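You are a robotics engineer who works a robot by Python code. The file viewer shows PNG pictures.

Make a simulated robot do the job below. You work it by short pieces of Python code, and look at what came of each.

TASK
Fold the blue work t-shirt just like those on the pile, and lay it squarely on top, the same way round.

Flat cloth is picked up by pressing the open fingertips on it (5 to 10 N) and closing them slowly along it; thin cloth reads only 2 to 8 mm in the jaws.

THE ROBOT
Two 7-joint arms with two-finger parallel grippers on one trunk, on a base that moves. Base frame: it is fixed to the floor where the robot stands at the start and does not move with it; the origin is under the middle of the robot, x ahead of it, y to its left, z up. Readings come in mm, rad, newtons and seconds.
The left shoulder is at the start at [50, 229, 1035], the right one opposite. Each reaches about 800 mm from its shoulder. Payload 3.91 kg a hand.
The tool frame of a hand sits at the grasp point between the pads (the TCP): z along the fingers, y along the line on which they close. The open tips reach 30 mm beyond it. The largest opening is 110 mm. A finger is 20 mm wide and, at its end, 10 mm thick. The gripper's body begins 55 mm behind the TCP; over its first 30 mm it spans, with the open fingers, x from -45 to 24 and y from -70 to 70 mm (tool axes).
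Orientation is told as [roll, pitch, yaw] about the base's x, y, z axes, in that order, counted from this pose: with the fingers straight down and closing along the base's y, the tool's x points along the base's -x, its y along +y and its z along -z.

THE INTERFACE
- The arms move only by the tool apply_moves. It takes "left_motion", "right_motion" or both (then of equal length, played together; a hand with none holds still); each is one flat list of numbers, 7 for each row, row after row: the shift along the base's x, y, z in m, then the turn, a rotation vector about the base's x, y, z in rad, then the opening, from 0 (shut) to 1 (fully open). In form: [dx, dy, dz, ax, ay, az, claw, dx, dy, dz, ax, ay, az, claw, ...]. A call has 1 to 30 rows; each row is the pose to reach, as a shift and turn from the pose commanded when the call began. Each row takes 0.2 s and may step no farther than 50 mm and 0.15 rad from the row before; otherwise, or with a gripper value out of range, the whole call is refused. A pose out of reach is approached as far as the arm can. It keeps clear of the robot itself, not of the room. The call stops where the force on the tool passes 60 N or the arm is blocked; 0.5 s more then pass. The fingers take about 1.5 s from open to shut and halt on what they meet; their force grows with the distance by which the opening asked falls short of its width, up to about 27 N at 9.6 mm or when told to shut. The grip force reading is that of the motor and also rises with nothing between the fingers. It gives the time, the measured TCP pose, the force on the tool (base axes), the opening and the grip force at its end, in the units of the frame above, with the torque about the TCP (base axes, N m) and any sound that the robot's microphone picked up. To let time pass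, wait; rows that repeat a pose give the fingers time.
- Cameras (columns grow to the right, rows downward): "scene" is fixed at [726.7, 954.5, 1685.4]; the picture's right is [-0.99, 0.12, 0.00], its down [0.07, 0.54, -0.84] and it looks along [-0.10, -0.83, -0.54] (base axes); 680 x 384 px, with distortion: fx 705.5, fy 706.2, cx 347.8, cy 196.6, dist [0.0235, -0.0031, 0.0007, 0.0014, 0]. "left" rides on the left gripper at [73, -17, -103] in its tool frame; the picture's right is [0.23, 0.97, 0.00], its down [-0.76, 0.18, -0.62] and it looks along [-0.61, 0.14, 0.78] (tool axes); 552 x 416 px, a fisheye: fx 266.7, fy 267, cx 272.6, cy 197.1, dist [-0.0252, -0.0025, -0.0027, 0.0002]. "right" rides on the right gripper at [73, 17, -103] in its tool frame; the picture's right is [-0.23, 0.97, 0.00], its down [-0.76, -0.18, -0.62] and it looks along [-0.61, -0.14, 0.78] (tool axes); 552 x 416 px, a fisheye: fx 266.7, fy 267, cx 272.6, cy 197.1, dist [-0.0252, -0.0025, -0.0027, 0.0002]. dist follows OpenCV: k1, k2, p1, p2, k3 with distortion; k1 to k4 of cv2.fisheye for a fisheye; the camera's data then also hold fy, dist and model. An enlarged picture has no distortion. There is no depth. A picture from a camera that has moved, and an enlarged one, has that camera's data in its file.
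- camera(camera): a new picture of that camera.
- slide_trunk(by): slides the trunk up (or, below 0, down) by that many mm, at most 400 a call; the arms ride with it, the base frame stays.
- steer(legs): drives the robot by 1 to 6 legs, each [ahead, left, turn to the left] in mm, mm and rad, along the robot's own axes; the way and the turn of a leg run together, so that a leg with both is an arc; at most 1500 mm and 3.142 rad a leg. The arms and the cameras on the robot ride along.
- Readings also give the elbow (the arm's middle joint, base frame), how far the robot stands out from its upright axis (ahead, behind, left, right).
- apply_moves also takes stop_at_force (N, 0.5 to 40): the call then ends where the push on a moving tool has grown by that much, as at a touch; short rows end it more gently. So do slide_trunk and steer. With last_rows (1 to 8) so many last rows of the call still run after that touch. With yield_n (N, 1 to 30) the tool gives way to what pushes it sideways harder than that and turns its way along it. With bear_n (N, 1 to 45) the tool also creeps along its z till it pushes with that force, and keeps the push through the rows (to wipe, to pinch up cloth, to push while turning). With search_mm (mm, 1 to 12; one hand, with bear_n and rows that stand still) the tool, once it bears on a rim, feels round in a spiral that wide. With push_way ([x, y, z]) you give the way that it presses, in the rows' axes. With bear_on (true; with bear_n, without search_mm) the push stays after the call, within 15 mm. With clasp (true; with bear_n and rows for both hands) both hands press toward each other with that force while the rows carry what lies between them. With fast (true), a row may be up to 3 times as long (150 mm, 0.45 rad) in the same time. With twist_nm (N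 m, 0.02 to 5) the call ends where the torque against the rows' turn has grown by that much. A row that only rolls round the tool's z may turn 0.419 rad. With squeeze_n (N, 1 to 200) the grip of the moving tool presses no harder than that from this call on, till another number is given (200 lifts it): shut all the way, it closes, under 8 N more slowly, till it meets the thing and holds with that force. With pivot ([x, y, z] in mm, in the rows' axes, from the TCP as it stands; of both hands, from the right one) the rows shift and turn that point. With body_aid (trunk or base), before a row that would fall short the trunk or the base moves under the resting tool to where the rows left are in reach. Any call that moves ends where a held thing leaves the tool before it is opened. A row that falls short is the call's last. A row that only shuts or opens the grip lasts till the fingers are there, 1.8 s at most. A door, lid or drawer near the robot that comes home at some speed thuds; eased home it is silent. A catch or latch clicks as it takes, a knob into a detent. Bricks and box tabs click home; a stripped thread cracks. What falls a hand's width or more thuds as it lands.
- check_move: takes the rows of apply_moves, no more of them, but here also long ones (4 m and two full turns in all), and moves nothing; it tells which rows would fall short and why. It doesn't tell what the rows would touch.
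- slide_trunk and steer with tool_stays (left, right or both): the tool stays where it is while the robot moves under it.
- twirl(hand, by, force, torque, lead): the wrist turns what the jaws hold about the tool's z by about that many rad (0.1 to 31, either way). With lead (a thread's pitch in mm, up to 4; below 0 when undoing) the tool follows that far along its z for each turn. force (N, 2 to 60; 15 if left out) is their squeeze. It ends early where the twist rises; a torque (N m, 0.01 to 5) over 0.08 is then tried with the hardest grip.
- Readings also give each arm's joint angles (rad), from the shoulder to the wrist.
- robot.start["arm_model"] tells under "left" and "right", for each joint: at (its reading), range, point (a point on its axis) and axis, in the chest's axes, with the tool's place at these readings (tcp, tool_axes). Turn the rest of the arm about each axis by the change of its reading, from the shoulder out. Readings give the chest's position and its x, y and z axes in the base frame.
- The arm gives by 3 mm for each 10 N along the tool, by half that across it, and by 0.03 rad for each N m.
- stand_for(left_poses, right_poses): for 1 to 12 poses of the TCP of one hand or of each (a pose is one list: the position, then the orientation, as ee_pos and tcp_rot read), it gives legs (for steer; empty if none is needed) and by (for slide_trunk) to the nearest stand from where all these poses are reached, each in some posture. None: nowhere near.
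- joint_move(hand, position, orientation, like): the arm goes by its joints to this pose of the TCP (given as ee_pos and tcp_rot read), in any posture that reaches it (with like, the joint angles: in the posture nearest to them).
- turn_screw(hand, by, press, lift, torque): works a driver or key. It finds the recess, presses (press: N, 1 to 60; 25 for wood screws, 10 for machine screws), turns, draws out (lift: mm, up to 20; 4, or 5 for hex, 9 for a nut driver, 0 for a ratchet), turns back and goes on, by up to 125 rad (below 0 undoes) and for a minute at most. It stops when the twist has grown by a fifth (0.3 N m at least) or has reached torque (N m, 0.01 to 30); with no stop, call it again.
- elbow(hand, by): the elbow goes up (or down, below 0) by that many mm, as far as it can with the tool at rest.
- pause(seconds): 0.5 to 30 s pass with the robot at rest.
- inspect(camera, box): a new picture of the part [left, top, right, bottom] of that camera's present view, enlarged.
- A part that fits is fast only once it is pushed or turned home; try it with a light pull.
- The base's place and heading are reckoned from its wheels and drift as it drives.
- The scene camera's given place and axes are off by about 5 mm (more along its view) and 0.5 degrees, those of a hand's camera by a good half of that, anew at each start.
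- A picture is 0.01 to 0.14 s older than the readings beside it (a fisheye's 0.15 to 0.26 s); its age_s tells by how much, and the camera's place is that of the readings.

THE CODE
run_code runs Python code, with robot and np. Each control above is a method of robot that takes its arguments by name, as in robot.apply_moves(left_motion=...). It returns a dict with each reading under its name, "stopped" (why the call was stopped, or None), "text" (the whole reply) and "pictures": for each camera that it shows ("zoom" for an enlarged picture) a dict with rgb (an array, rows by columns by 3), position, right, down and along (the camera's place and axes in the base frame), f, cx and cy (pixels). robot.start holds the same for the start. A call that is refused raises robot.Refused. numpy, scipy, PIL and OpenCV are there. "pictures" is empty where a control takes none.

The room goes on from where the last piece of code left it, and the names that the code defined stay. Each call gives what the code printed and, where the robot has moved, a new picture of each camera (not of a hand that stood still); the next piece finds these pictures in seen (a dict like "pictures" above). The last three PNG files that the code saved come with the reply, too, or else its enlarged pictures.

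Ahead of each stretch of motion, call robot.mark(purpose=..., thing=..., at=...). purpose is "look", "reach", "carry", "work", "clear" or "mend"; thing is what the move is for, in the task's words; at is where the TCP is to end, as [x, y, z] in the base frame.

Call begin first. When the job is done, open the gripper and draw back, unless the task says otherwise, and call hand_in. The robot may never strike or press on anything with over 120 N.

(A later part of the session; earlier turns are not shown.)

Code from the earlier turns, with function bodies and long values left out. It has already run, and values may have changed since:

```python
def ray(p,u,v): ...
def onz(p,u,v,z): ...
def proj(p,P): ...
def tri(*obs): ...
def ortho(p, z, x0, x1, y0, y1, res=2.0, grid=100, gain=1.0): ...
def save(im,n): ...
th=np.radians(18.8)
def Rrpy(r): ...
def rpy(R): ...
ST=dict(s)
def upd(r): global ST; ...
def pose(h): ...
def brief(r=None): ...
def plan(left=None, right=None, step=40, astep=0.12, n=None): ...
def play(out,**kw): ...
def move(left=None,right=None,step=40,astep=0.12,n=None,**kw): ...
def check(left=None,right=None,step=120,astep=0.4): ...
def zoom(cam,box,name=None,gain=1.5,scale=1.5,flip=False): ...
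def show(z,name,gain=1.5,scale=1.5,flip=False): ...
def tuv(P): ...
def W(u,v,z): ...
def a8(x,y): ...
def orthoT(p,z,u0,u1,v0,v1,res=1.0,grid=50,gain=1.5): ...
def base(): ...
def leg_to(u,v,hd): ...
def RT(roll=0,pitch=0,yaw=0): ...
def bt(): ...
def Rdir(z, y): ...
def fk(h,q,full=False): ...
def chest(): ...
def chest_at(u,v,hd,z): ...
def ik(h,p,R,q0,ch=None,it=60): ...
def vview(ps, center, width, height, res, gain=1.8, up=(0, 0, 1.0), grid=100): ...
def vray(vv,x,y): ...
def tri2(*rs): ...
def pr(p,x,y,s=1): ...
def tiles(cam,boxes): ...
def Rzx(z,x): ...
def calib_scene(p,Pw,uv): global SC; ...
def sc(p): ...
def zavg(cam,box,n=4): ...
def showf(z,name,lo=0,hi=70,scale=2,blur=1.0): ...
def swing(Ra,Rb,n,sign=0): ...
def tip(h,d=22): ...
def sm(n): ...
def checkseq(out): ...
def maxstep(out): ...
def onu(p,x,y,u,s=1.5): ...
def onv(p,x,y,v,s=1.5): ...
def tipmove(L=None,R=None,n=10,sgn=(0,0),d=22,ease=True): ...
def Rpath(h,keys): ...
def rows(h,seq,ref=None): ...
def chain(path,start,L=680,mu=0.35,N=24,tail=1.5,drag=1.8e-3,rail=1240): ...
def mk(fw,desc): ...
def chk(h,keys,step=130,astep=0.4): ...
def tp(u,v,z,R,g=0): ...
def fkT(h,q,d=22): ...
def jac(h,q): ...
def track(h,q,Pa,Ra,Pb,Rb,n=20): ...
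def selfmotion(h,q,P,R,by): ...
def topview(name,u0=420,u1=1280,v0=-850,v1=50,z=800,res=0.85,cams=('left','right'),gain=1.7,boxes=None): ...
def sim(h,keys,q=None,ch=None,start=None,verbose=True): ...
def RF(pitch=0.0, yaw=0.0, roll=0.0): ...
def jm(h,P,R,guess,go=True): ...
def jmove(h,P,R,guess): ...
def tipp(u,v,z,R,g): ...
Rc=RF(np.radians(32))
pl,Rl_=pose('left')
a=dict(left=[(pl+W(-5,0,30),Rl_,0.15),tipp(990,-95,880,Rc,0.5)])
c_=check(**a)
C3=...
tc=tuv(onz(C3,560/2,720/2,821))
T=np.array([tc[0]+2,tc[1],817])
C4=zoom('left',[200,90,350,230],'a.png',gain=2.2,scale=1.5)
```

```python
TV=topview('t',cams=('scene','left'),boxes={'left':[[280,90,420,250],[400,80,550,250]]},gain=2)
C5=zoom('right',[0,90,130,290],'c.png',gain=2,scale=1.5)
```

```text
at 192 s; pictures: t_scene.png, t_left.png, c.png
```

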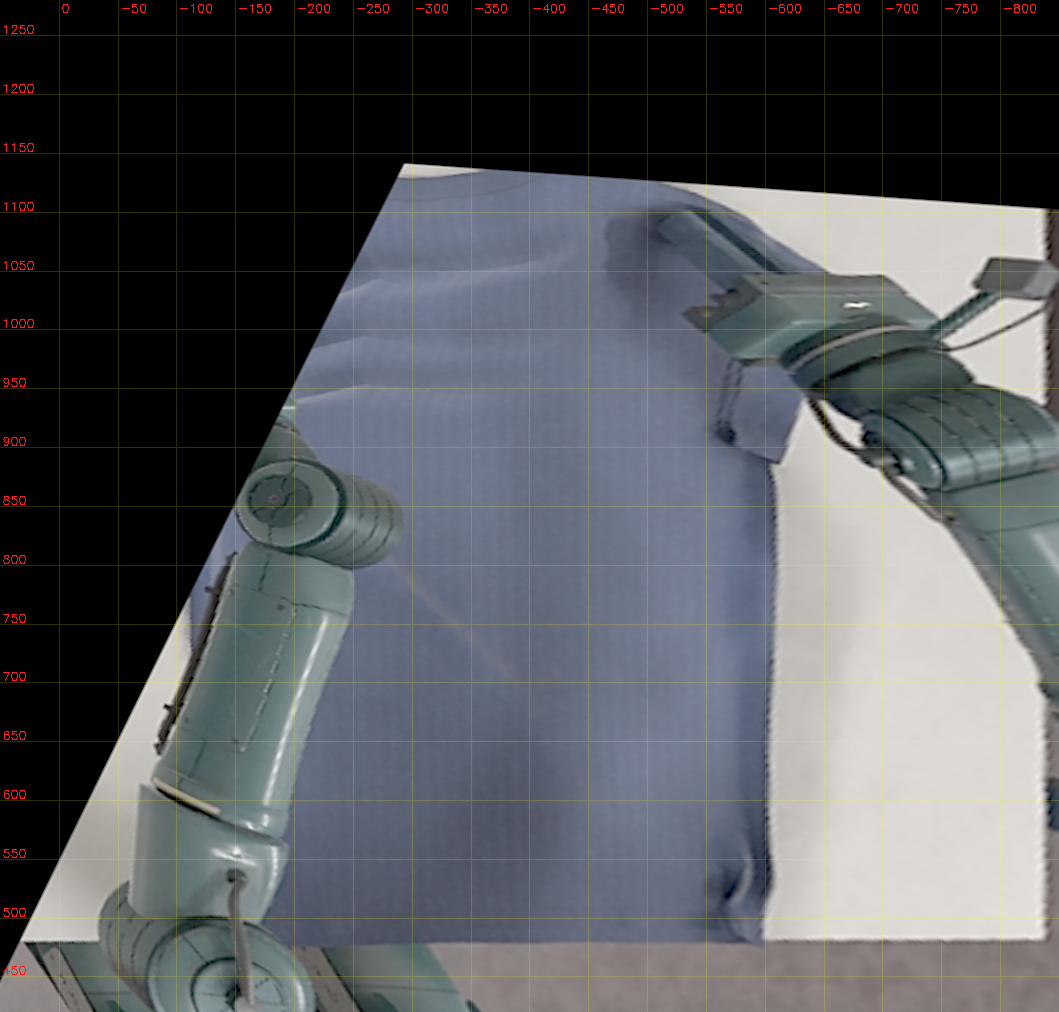

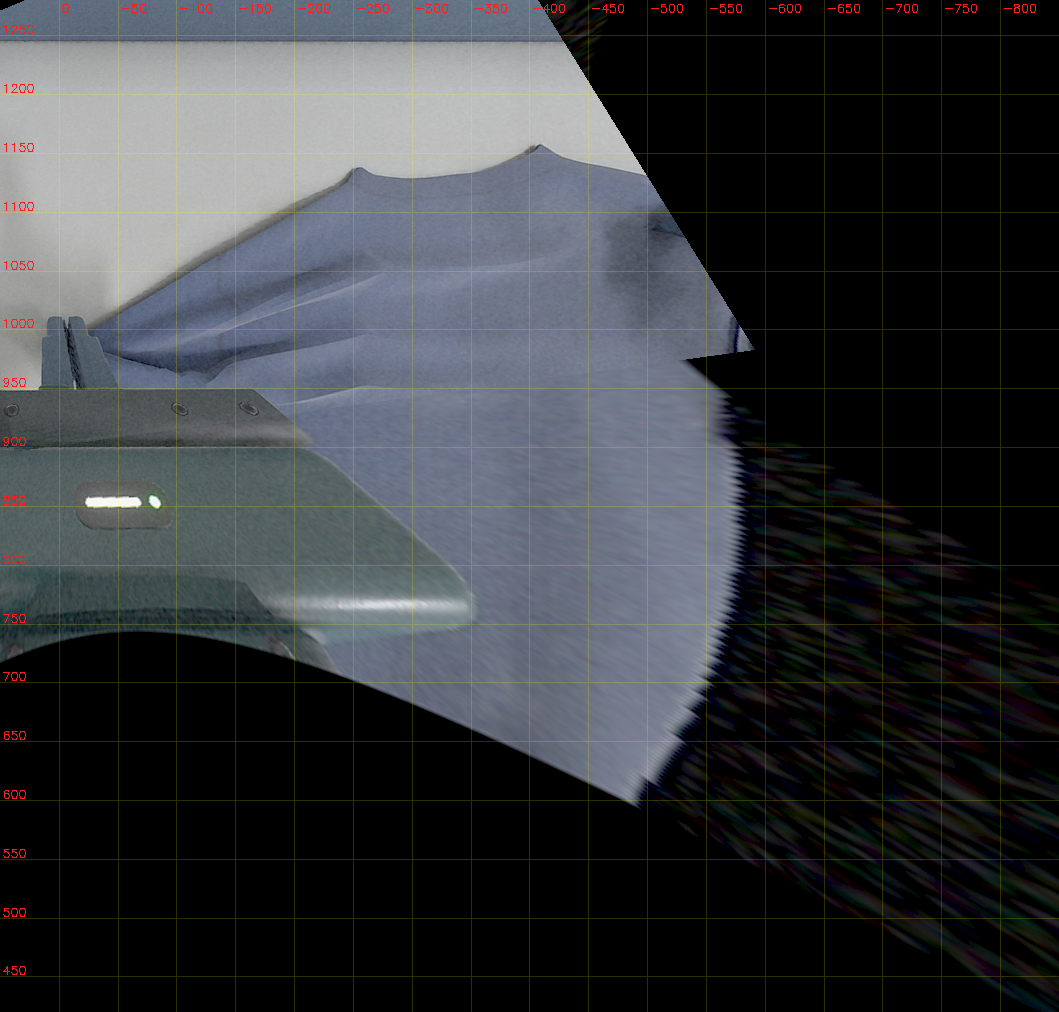

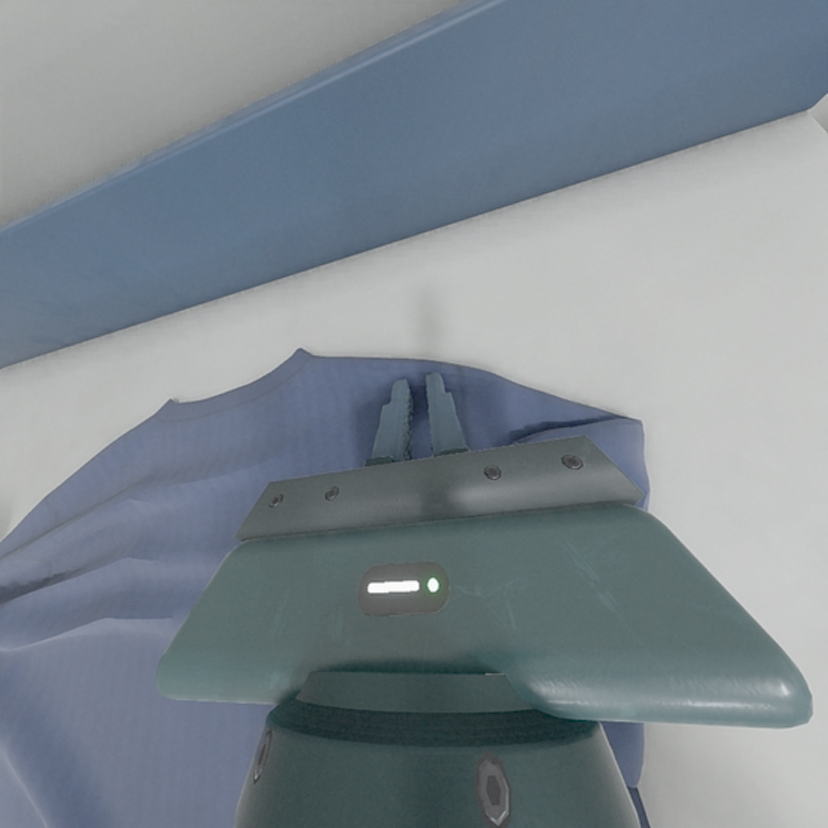

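```python
pr_,Rr_=pose('right')
a=dict(left=[tipp(1015,-12,826,Rc,0),tipp(1030,-24,824,Rc,0),tipp(1030,-26,824,Rc,0)],right=[(pr_+W(-3,0,15),Rr_,0.15),(pr_+W(-40,0,90),Rr_,0.3),(W(760,-440,1130),RF(0.55),0.45)]);c_=check(**a)
if 'every row' in c_['text']:
    robot.mark(purpose='reach',thing='the left hem corner of the t-shirt',at=list(W(497,-120,830)))
    move(**a,step=40);bt();print(ST['right_joint angles'])
    TV=topview('t',cams=('scene','right'),boxes={'right':[[100,30,280,250],[250,30,430,250]]},gain=2)
```

```text
every row is in reach
t 195.4 stop None base uv [ 306. -346.] hd -0.007 chest z 1080.2 out [730.0, 300.0, 450.0, 430.0]
  left [1013.6  -26.2  850.4] [-0.    0.56 -3.15] F [-0.7 -0.2 -0.3] w 3.6 gf 27.3 elbow [ 617.   33. 1013.]
  right [ 759.8 -440.8 1128. ] [-0.01  0.55 -3.15] F [0.4 0.5 0.5] w 48.1 gf 0.0 elbow [ 610. -719. 1186.]
[1.944, 0.532, -1.3, 1.866, -1.663, 1.78, 1.304]
at 196 s; pictures: scene, right, left, t_scene.png, t_right.png
```

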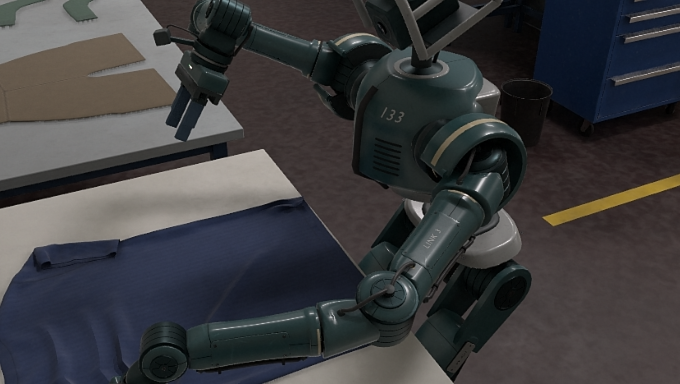

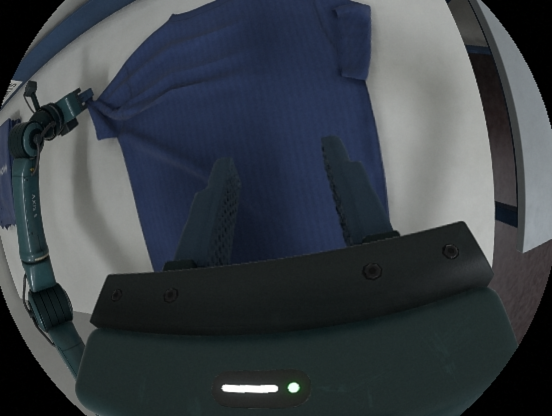

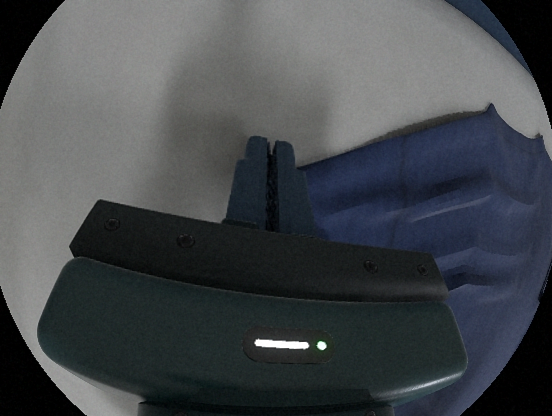

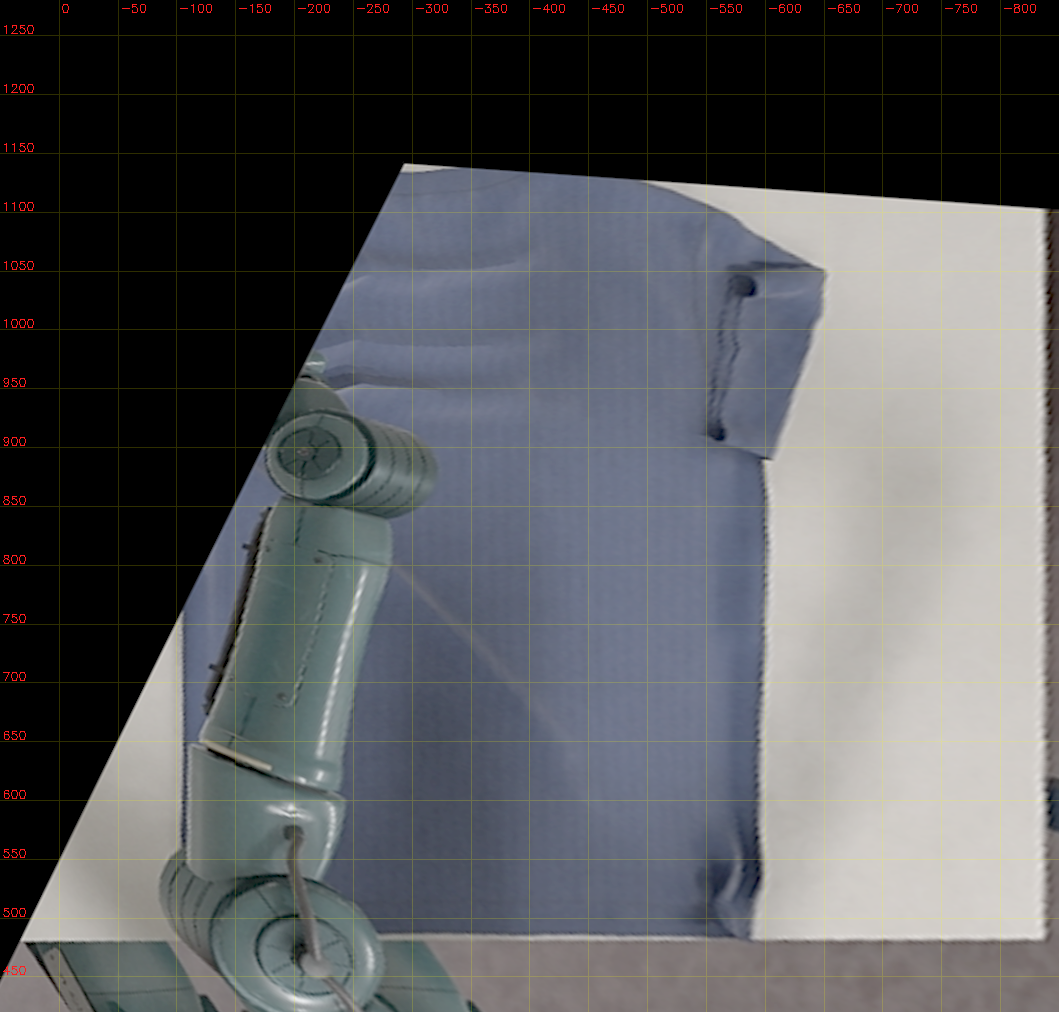

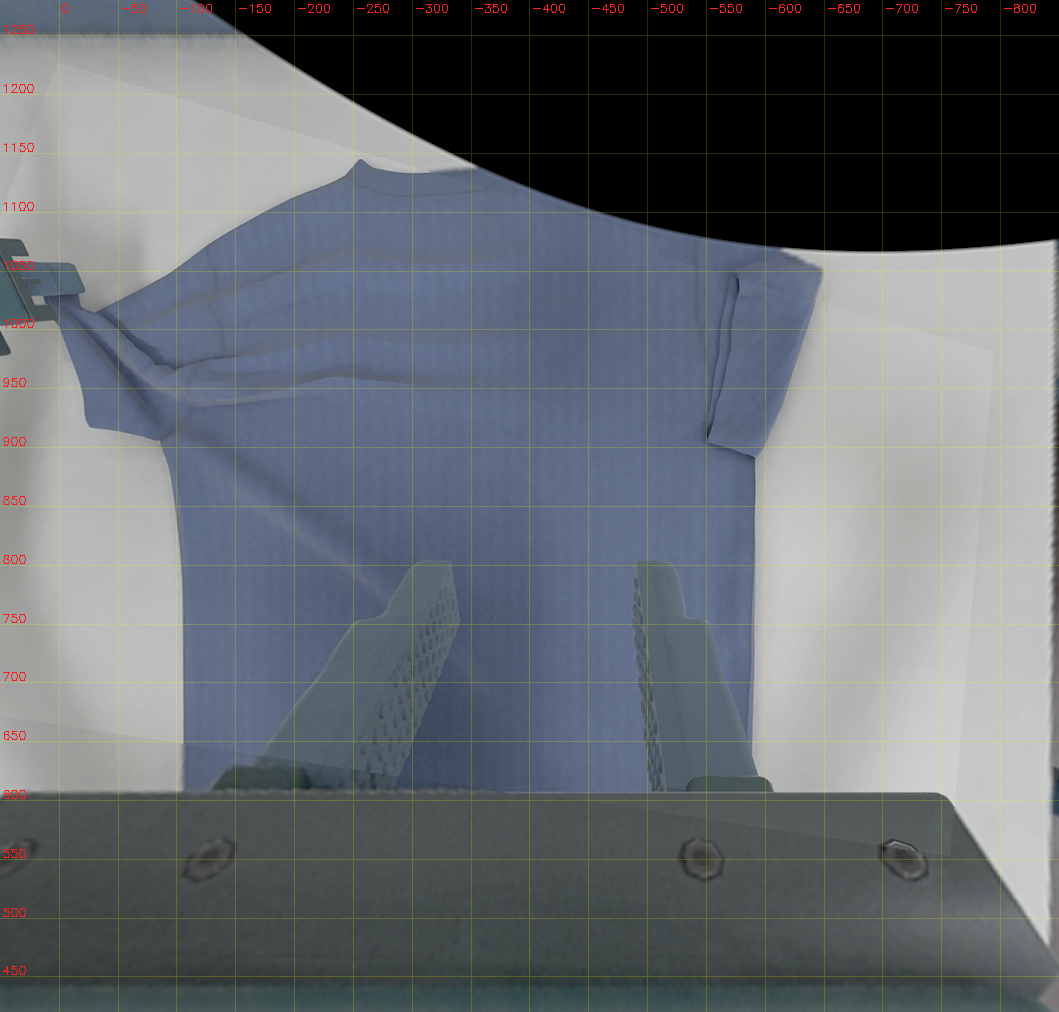

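```python
robot.mark(purpose='reach',thing='the left hem corner of the t-shirt',at=list(W(503,-112,830)))
L=leg_to(270,90,np.radians(-55));print(L)
r=upd(robot.steer(legs=[L],tool_stays='left'));bt();print(ST['left_joint angles'],ST['right_joint angles'])
Rv=RF(0.0)
a=dict(right=[(W(525,-125,915),Rv,0.5)]);check(**a);sim('right',a['right']+[(W(505,-115,828),Rv,0.5)]);
```

```text
[-243.53567930972295, 383.20254701067427, -0.9528091892219472]
t 205.1 stop None base uv [265.  83.] hd -0.939 chest z 1080.3 out [560.0, 300.0, 580.0, 430.0]
  left [1014.6  -18.   850. ] [-0.01  0.56 -3.13] F [-0.5  0.1  0.3] w 3.6 gf 27.0 elbow [ 779.  248. 1029.]
  right [ 461.1 -337.7 1127.9] [-0.01  0.55  2.2 ] F [0.4 0.1 0.4] w 48.1 gf 0.1 elbow [ 148. -382. 1186.]
[1.107, 1.199, -1.164, 1.457, -2.262, 1.33, 1.258] [1.944, 0.532, -1.3, 1.866, -1.663, 1.78, 1.304]
every row is in reach
  right [ 1.59  0.01 -1.51  1.77 -1.54  1.63  0.83] elbow [ 307. -332. 1088.] err 0.0 max j2 0.51
  right [ 1.46  0.03 -1.68  1.85 -1.71  1.5   0.89] elbow [ 301. -334. 1043.] err 0.0 max j2 0.03
at 205 s; pictures: scene, right, left
```

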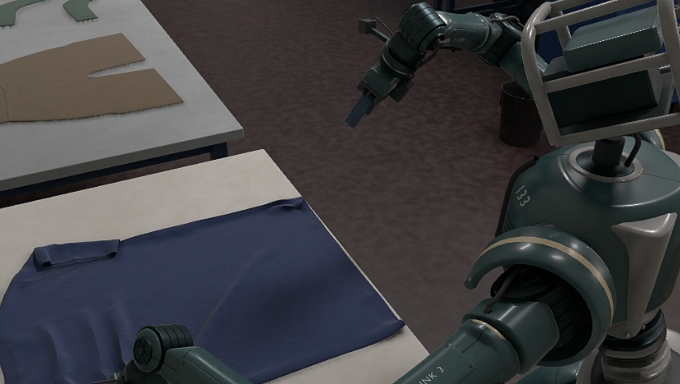

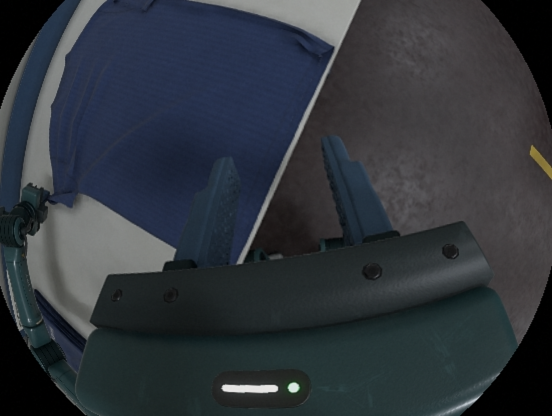

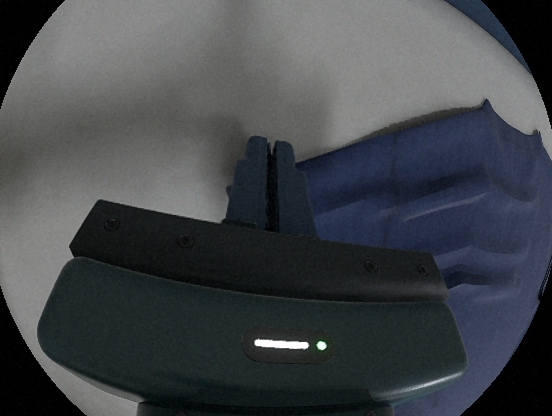

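```python
TV=topview('t',cams=('right','scene'),boxes={'right':[[45,0,200,220],[150,0,345,150],[120,130,300,270]]},gain=2)
move(**a,step=35,astep=0.11);bt()
D1=zoom('right',[190,30,370,220]);save(orthoT([D1],802,440,600,-200,-40,res=0.2,grid=10,gain=2.1),'a.png')
```

```text
t 207.8 stop None base uv [265.  83.] hd -0.939 chest z 1080.4 out [560.0, 300.0, 580.0, 300.0]
  left [1014.2  -18.2  850.4] [-0.    0.56 -3.13] F [-0.3 -0.3  0.4] w 3.6 gf 26.4 elbow [ 779.  248. 1029.]
  right [ 525.2 -125.3  915. ] [-0.    0.   -3.14] F [-0.1 -0.3  0. ] w 54.0 gf 0.1 elbow [ 306. -332. 1098.]
at 208 s; pictures: scene, right, t_right.png, t_scene.png, a.png
```

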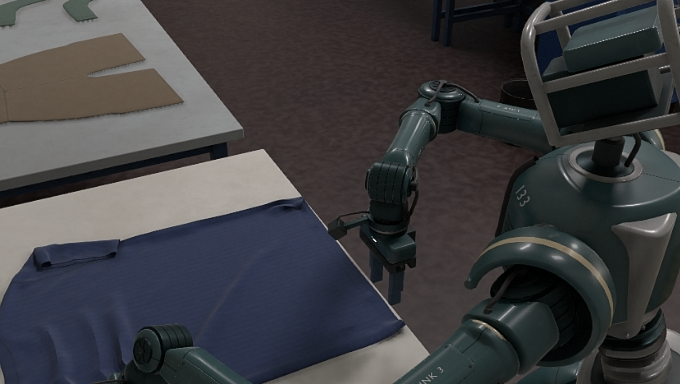

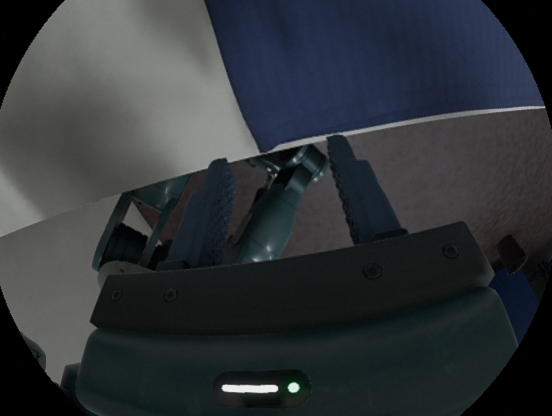

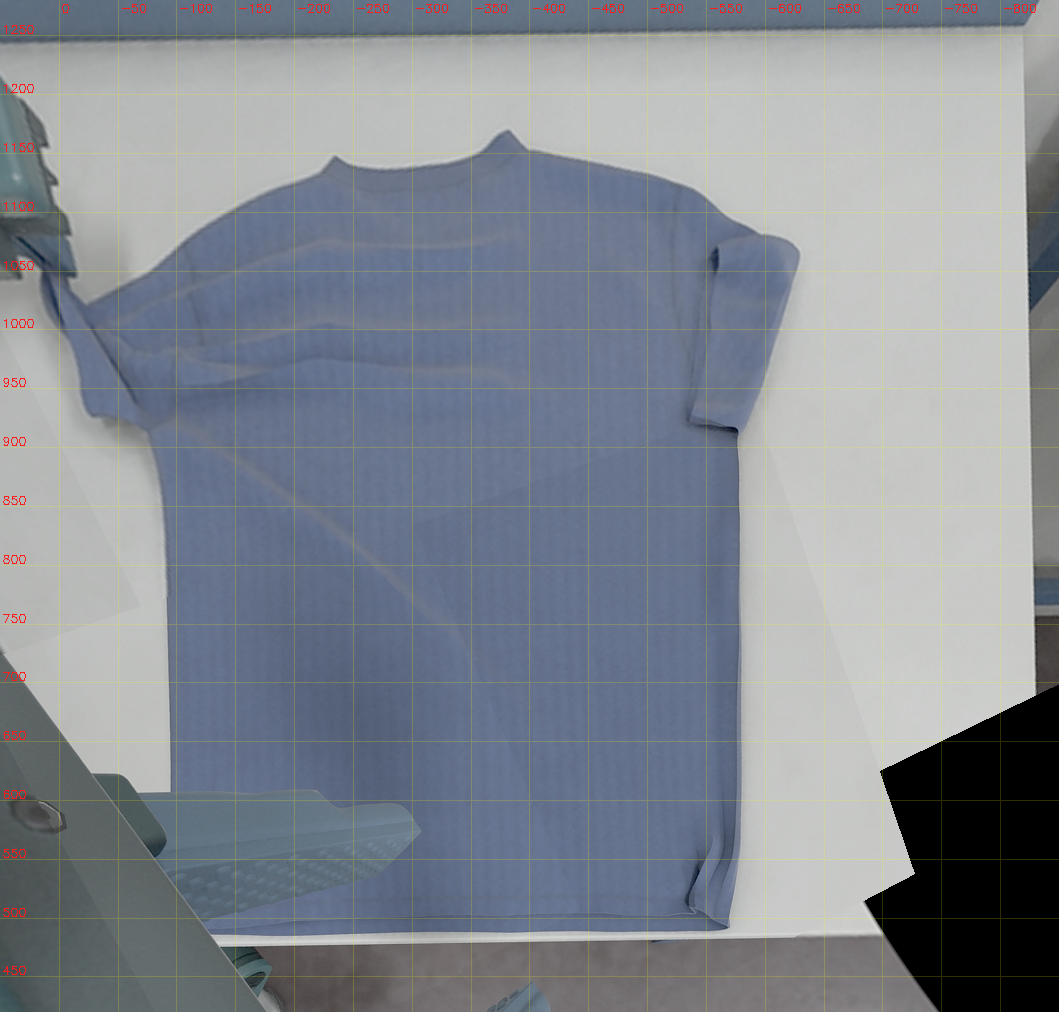

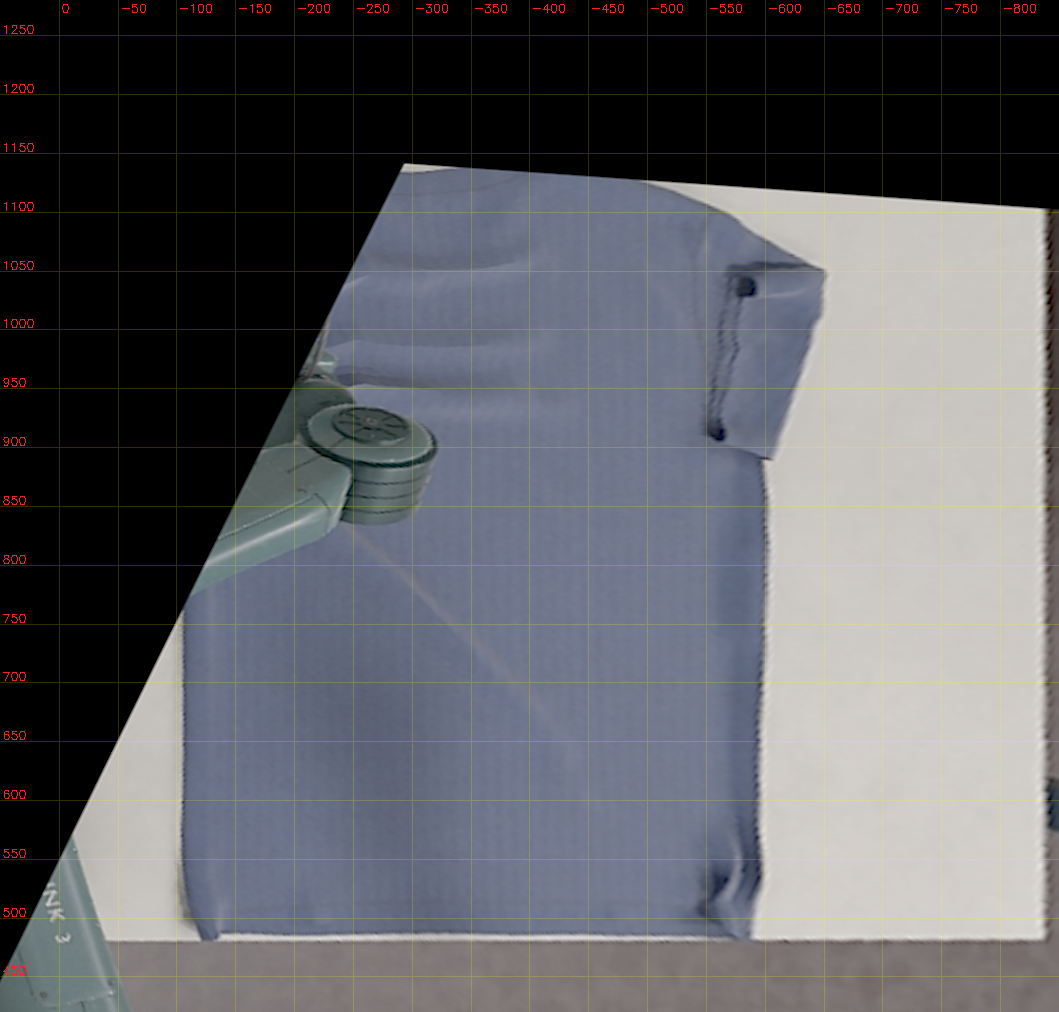

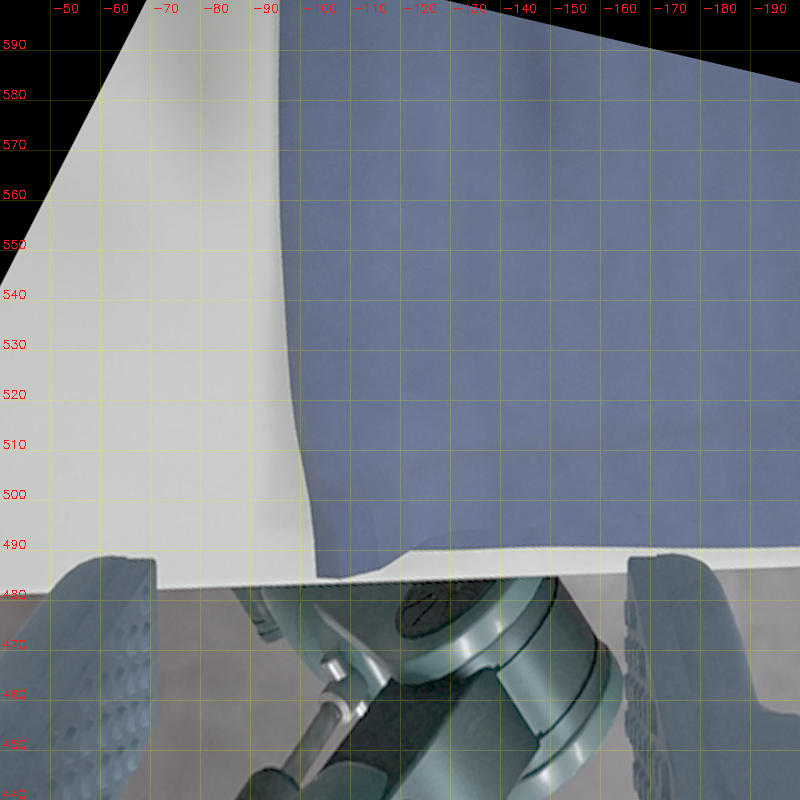

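```python
def pinch(spec,bear=5,n=7):
    # spec: hand -> (u,v,R,opening) at the table
    pre={h:[tipp(u,v,816+abs(R[2,0])*10,R,g)] for h,(u,v,R,g) in spec.items()}
    move(**pre,step=22)
    dn={h:[tipp(u,v,794+abs(R[2,0])*10,R,g)] for h,(u,v,R,g) in spec.items()}
    move(**dn,step=4,stop_at_force=3)
    print({h:(tuv(tip(h,30)).round(1).tolist(),tuv(ST[h+'_wrist_force']).round(1).tolist()) for h in spec})
    out={}
    for h,(u,v,R,g) in spec.items():
        p,Q=pose(h);out[h]=[(p+Q[:,0]*0.05*k,Q,g) for k in (1,2)]+[(p+Q[:,0]*(0.1+0.15*k),Q,(g+(0.1-g)*k/n) if k<=n else 0.0) for k in range(1,n+2)]+[(p+Q[:,0]*1.4,Q,0.0)]
    return play(out,bear_n=bear,push_way=[0,0,-1])
Rh=RF(0.0,roll=-0.05)
robot.mark(purpose='reach',thing='the left hem corner of the t-shirt',at=list(W(503,-111,830)))
pinch({'right':(503,-111,Rh,0.44)});bt()
D2=zoom('right',[190,80,370,240],'a.png',gain=2.2,scale=1.5)
S6=zoom('scene',[350,280,440,345],'b.png',gain=2,scale=1.4)
```

```text
STOP stopped in row 6 (right hand): the force on the tool changed by as much as was asked; the commanded pose now lies on the row's line, as far along as the tool got
{'right': ([502.4, -110.9, 800.4], [0.5, -0.2, 1.3])}
t 221.9 stop None base uv [265.  83.] hd -0.939 chest z 1080.4 out [560.0, 300.0, 580.0, 300.0]
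  left [1014.3  -17.9  850.4] [-0.    0.56 -3.13] F [-0.4  0.4  0.4] w 3.6 gf 27.2 elbow [ 779.  248. 1029.]
  right [ 504.2 -109.1  831. ] [ 0.06  0.   -3.14] F [-0.4 -0.7  5.4] w 3.8 gf 6.4 elbow [ 313. -326. 1061.]
at 222 s; pictures: scene, right, a.png, b.png
```

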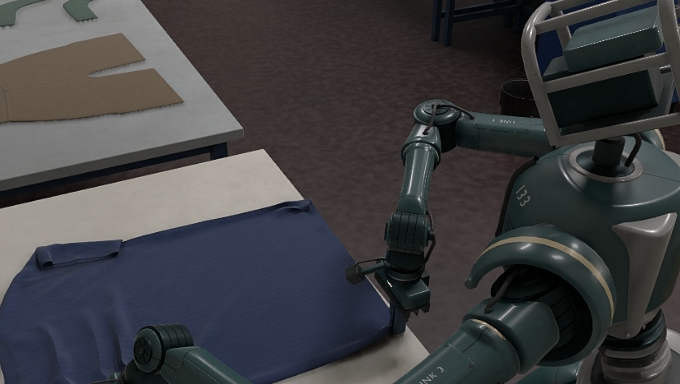

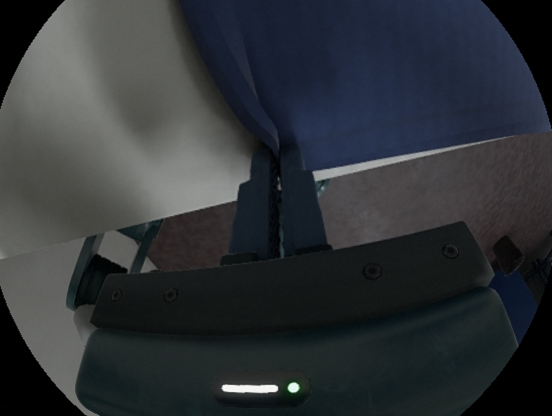

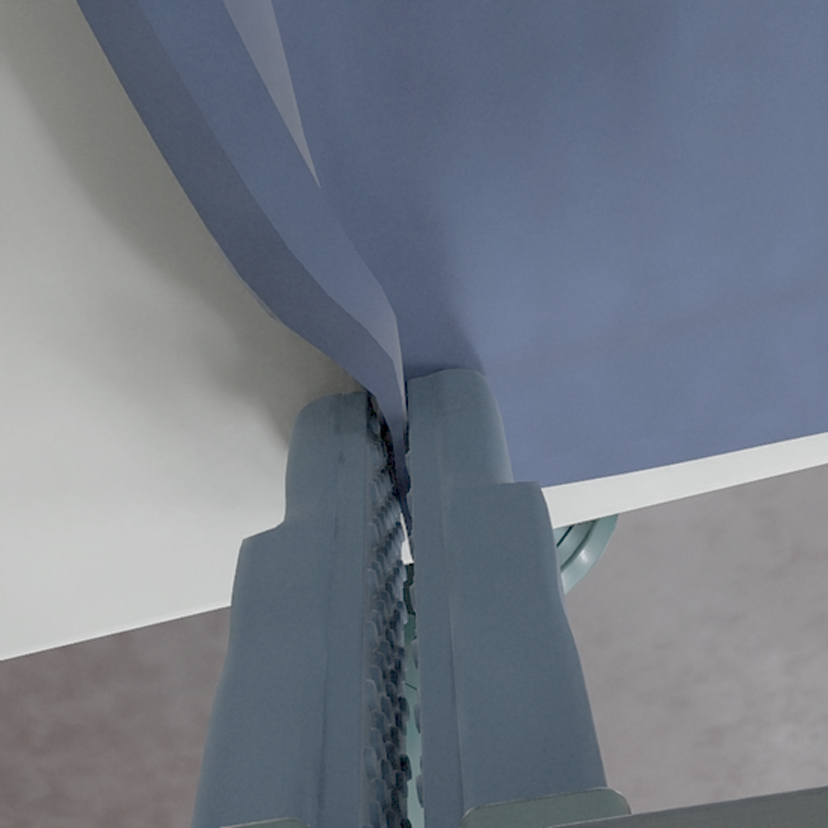

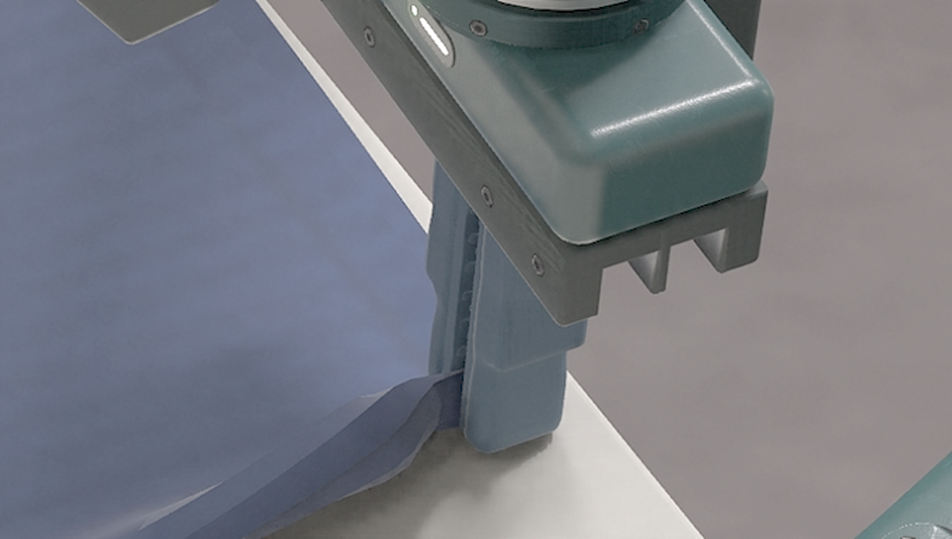

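```python
robot.mark(purpose='work',thing='fold the left side of the t-shirt over',at=list(W(990,-360,850)))
Rc2=RF(np.radians(30),roll=-0.15)
a=dict(left=[tipp(1022,-40,890,Rc,0),tipp(1012,-85,945,Rc,0),tipp(1006,-135,968,Rc2,0)],right=[tipp(500,-112,816,Rh,0),tipp(495,-118,830,RF(0),0),tipp(493,-130,838,RF(0,roll=0.1),0)])
c_=check(**a)
if 'every row' in c_['text']:
    move(**a,step=30);bt()
    p,h=base();b=tuv(p);upd(robot.steer(legs=[leg_to(b[0],b[1]-85,h-th)]));bt()
    Rc3=RF(np.radians(30),roll=-0.45);Rh3=RF(0,roll=0.45)
    a=dict(left=[tipp(1006,-285,930,RF(np.radians(30),roll=-0.3),0),tipp(1007,-335,875,Rc3,0),tipp(1008,-360,832,Rc3,0)],right=[tipp(492,-219,832,RF(0,roll=0.25),0),tipp(492,-224,824,Rh3,0),tipp(492,-227,816,Rh3,0)])
    c_=check(**a)
```

```text
every row is in reach
t 224.0 stop None base uv [265.  83.] hd -0.939 chest z 1080.4 out [630.0, 300.0, 540.0, 300.0]
  left [ 991.  -131.3  993.7] [ 0.15  0.53 -3.14] F [-0.4  0.  -0.6] w 3.6 gf 26.6 elbow [ 790.  160. 1057.]
  right [ 492.9 -133.   866.6] [-0.1  -0.   -3.14] F [ 0.5 -0.6 -0.2] w 3.1 gf 4.5 elbow [ 273. -356. 1064.]
t 225.5 stop None base uv [261.  -2.] hd -0.945 chest z 1080.2 out [630.0, 300.0, 540.0, 300.0]
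  left [ 989.5 -217.6  993.3] [ 0.15  0.53 -3.15] F [-0.5  0.1 -0.2] w 3.6 gf 27.0 elbow [ 789.   75. 1056.]
  right [ 491.8 -218.6  866.1] [-0.11  0.   -3.15] F [ 0.7 -0.1 -0.1] w 3.1 gf 4.1 elbow [ 269. -442. 1063.]
every row is in reach
at 226 s; pictures: scene, right, left
```

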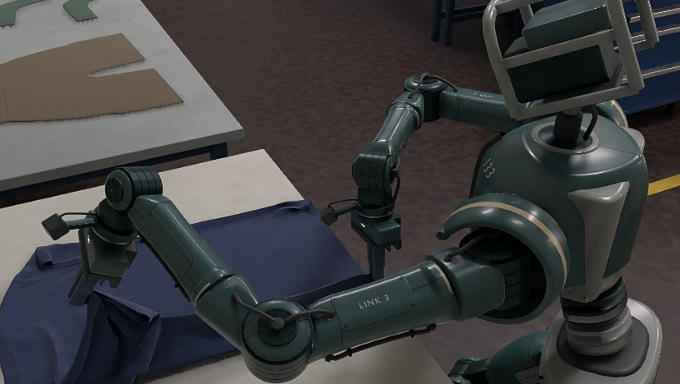

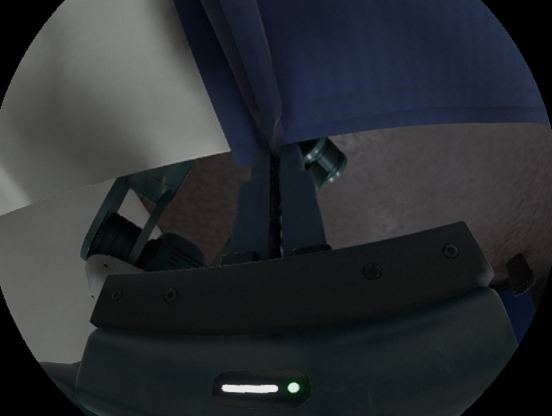

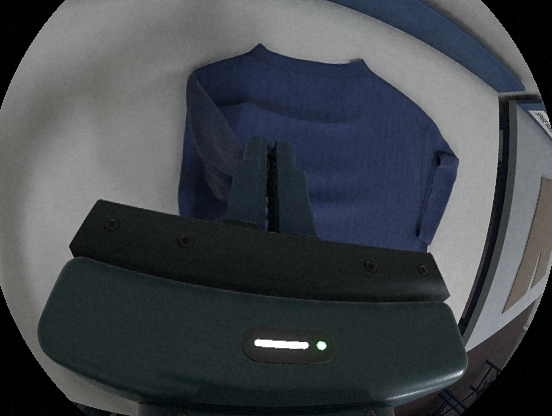

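```python
TV=topview('t',cams=('left','right','scene'),boxes={'left':[[160,30,330,230],[300,40,470,260]],'right':[[160,0,340,180]]},gain=2,z=803)
```

```text
at 227 s; pictures: t_left.png, t_right.png, t_scene.png
```

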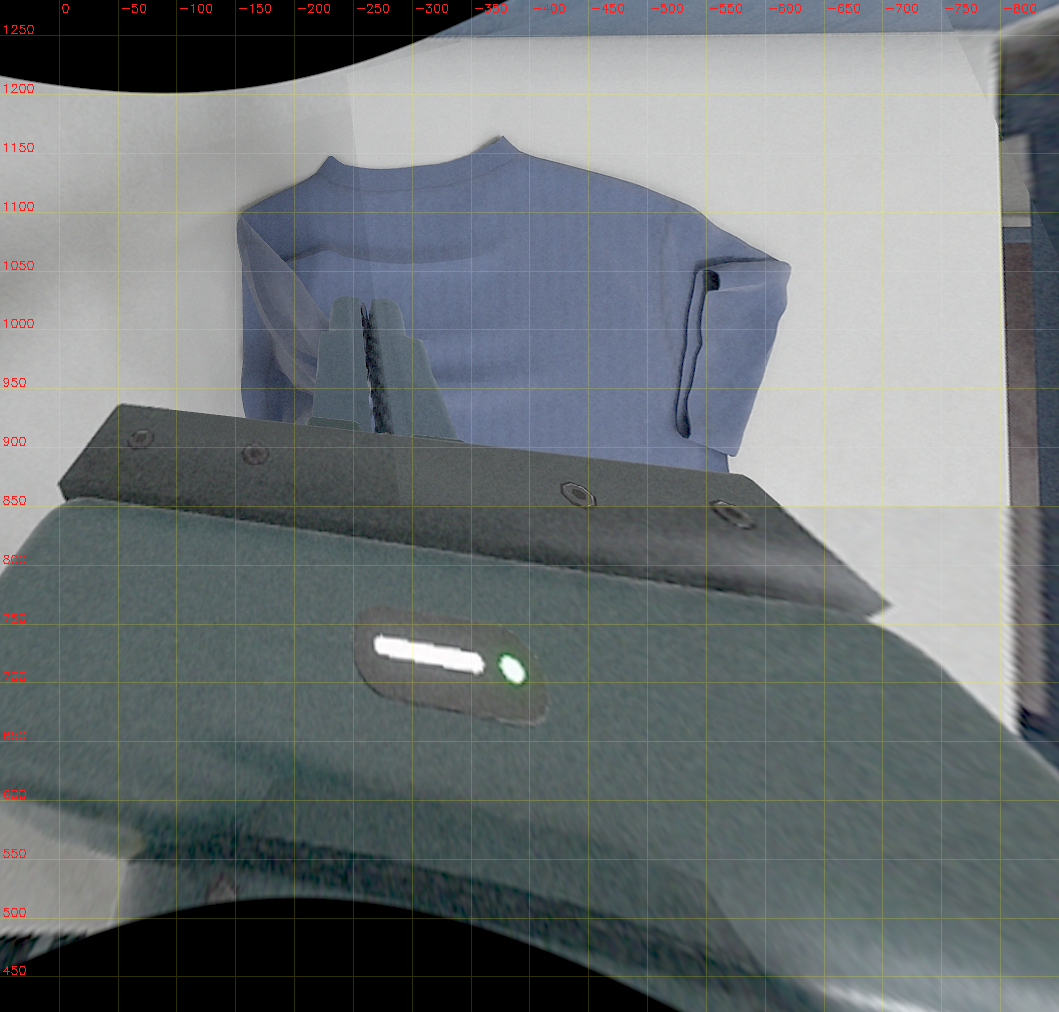

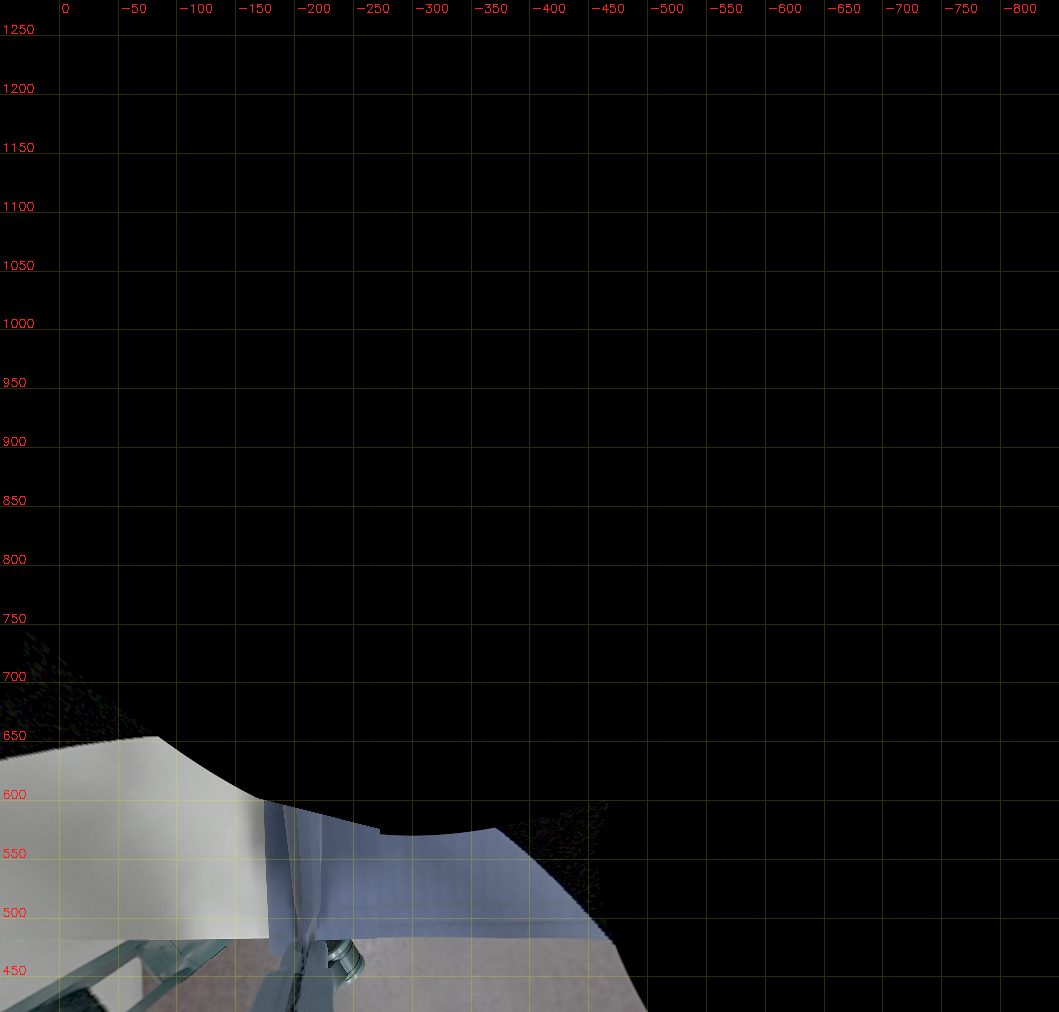

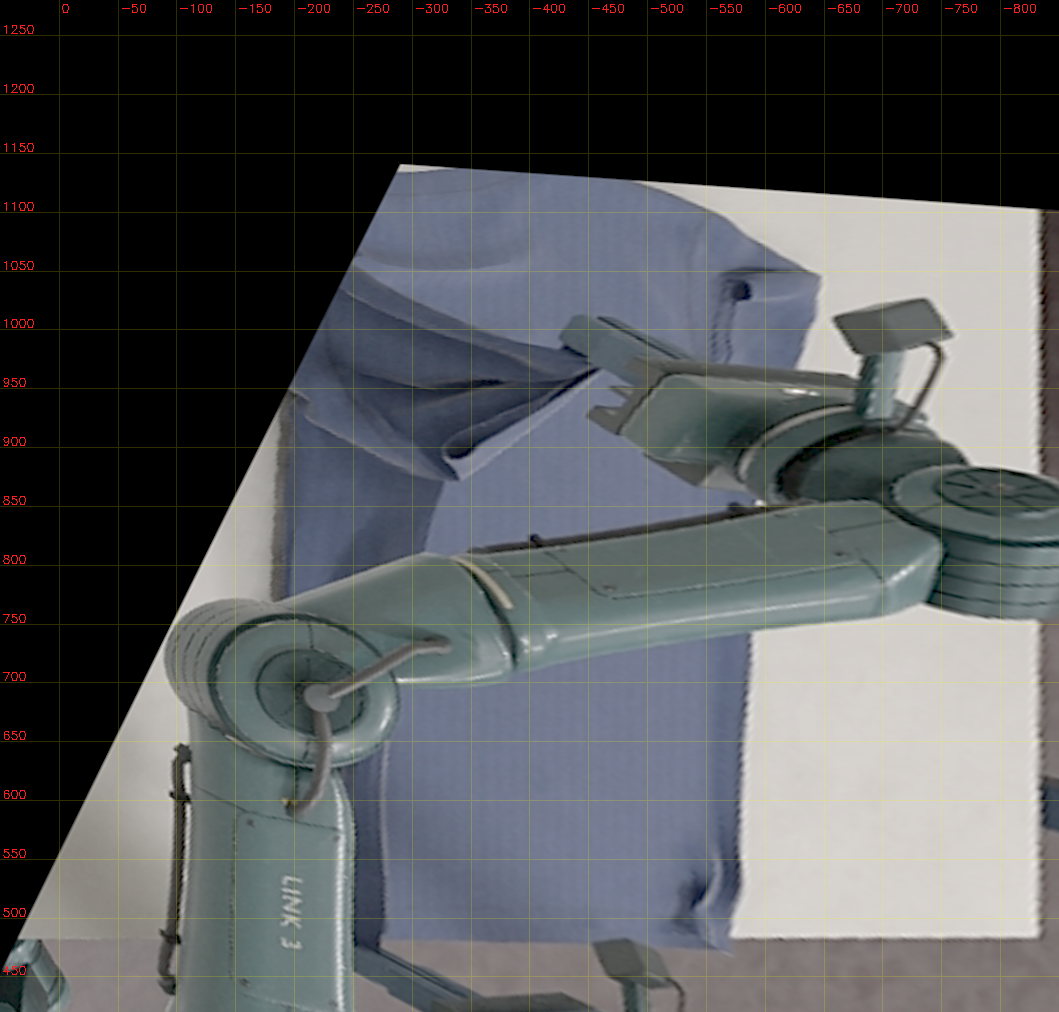

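```python
a=dict(left=[tipp(1006,-290,928,RF(np.radians(30),roll=-0.3),0),tipp(1007,-340,875,Rc3,0),tipp(1008,-368,832,Rc3,0)],right=[tipp(494,-217,831,RF(0,roll=0.25),0),tipp(495,-219,823,Rh3,0),tipp(496,-221,816,Rh3,0)])
move(**a,step=25);bt()
TV=topview('t',cams=('left','scene'),boxes={'left':[[60,30,270,250],[250,40,470,260]]},gain=2,z=805)
S6=zoom('scene',[0,180,420,384],'a.png',gain=2,scale=1.8)
```

```text
t 229.2 stop None base uv [261.  -3.] hd -0.945 chest z 1080.2 out [750.0, 300.0, 460.0, 340.0]
  left [ 994.9 -355.4  855.1] [ 0.45  0.52 -3.14] F [-0.9  0.3  0.1] w 3.6 gf 27.0 elbow [760. -11. 997.]
  right [ 495.5 -234.1  843.3] [-0.45  0.   -3.14] F [ 0.3 -0.5 -0.2] w 3.1 gf 4.5 elbow [ 229. -455. 1012.]
at 229 s; pictures: scene, right, left, t_left.png, t_scene.png, a.png
```

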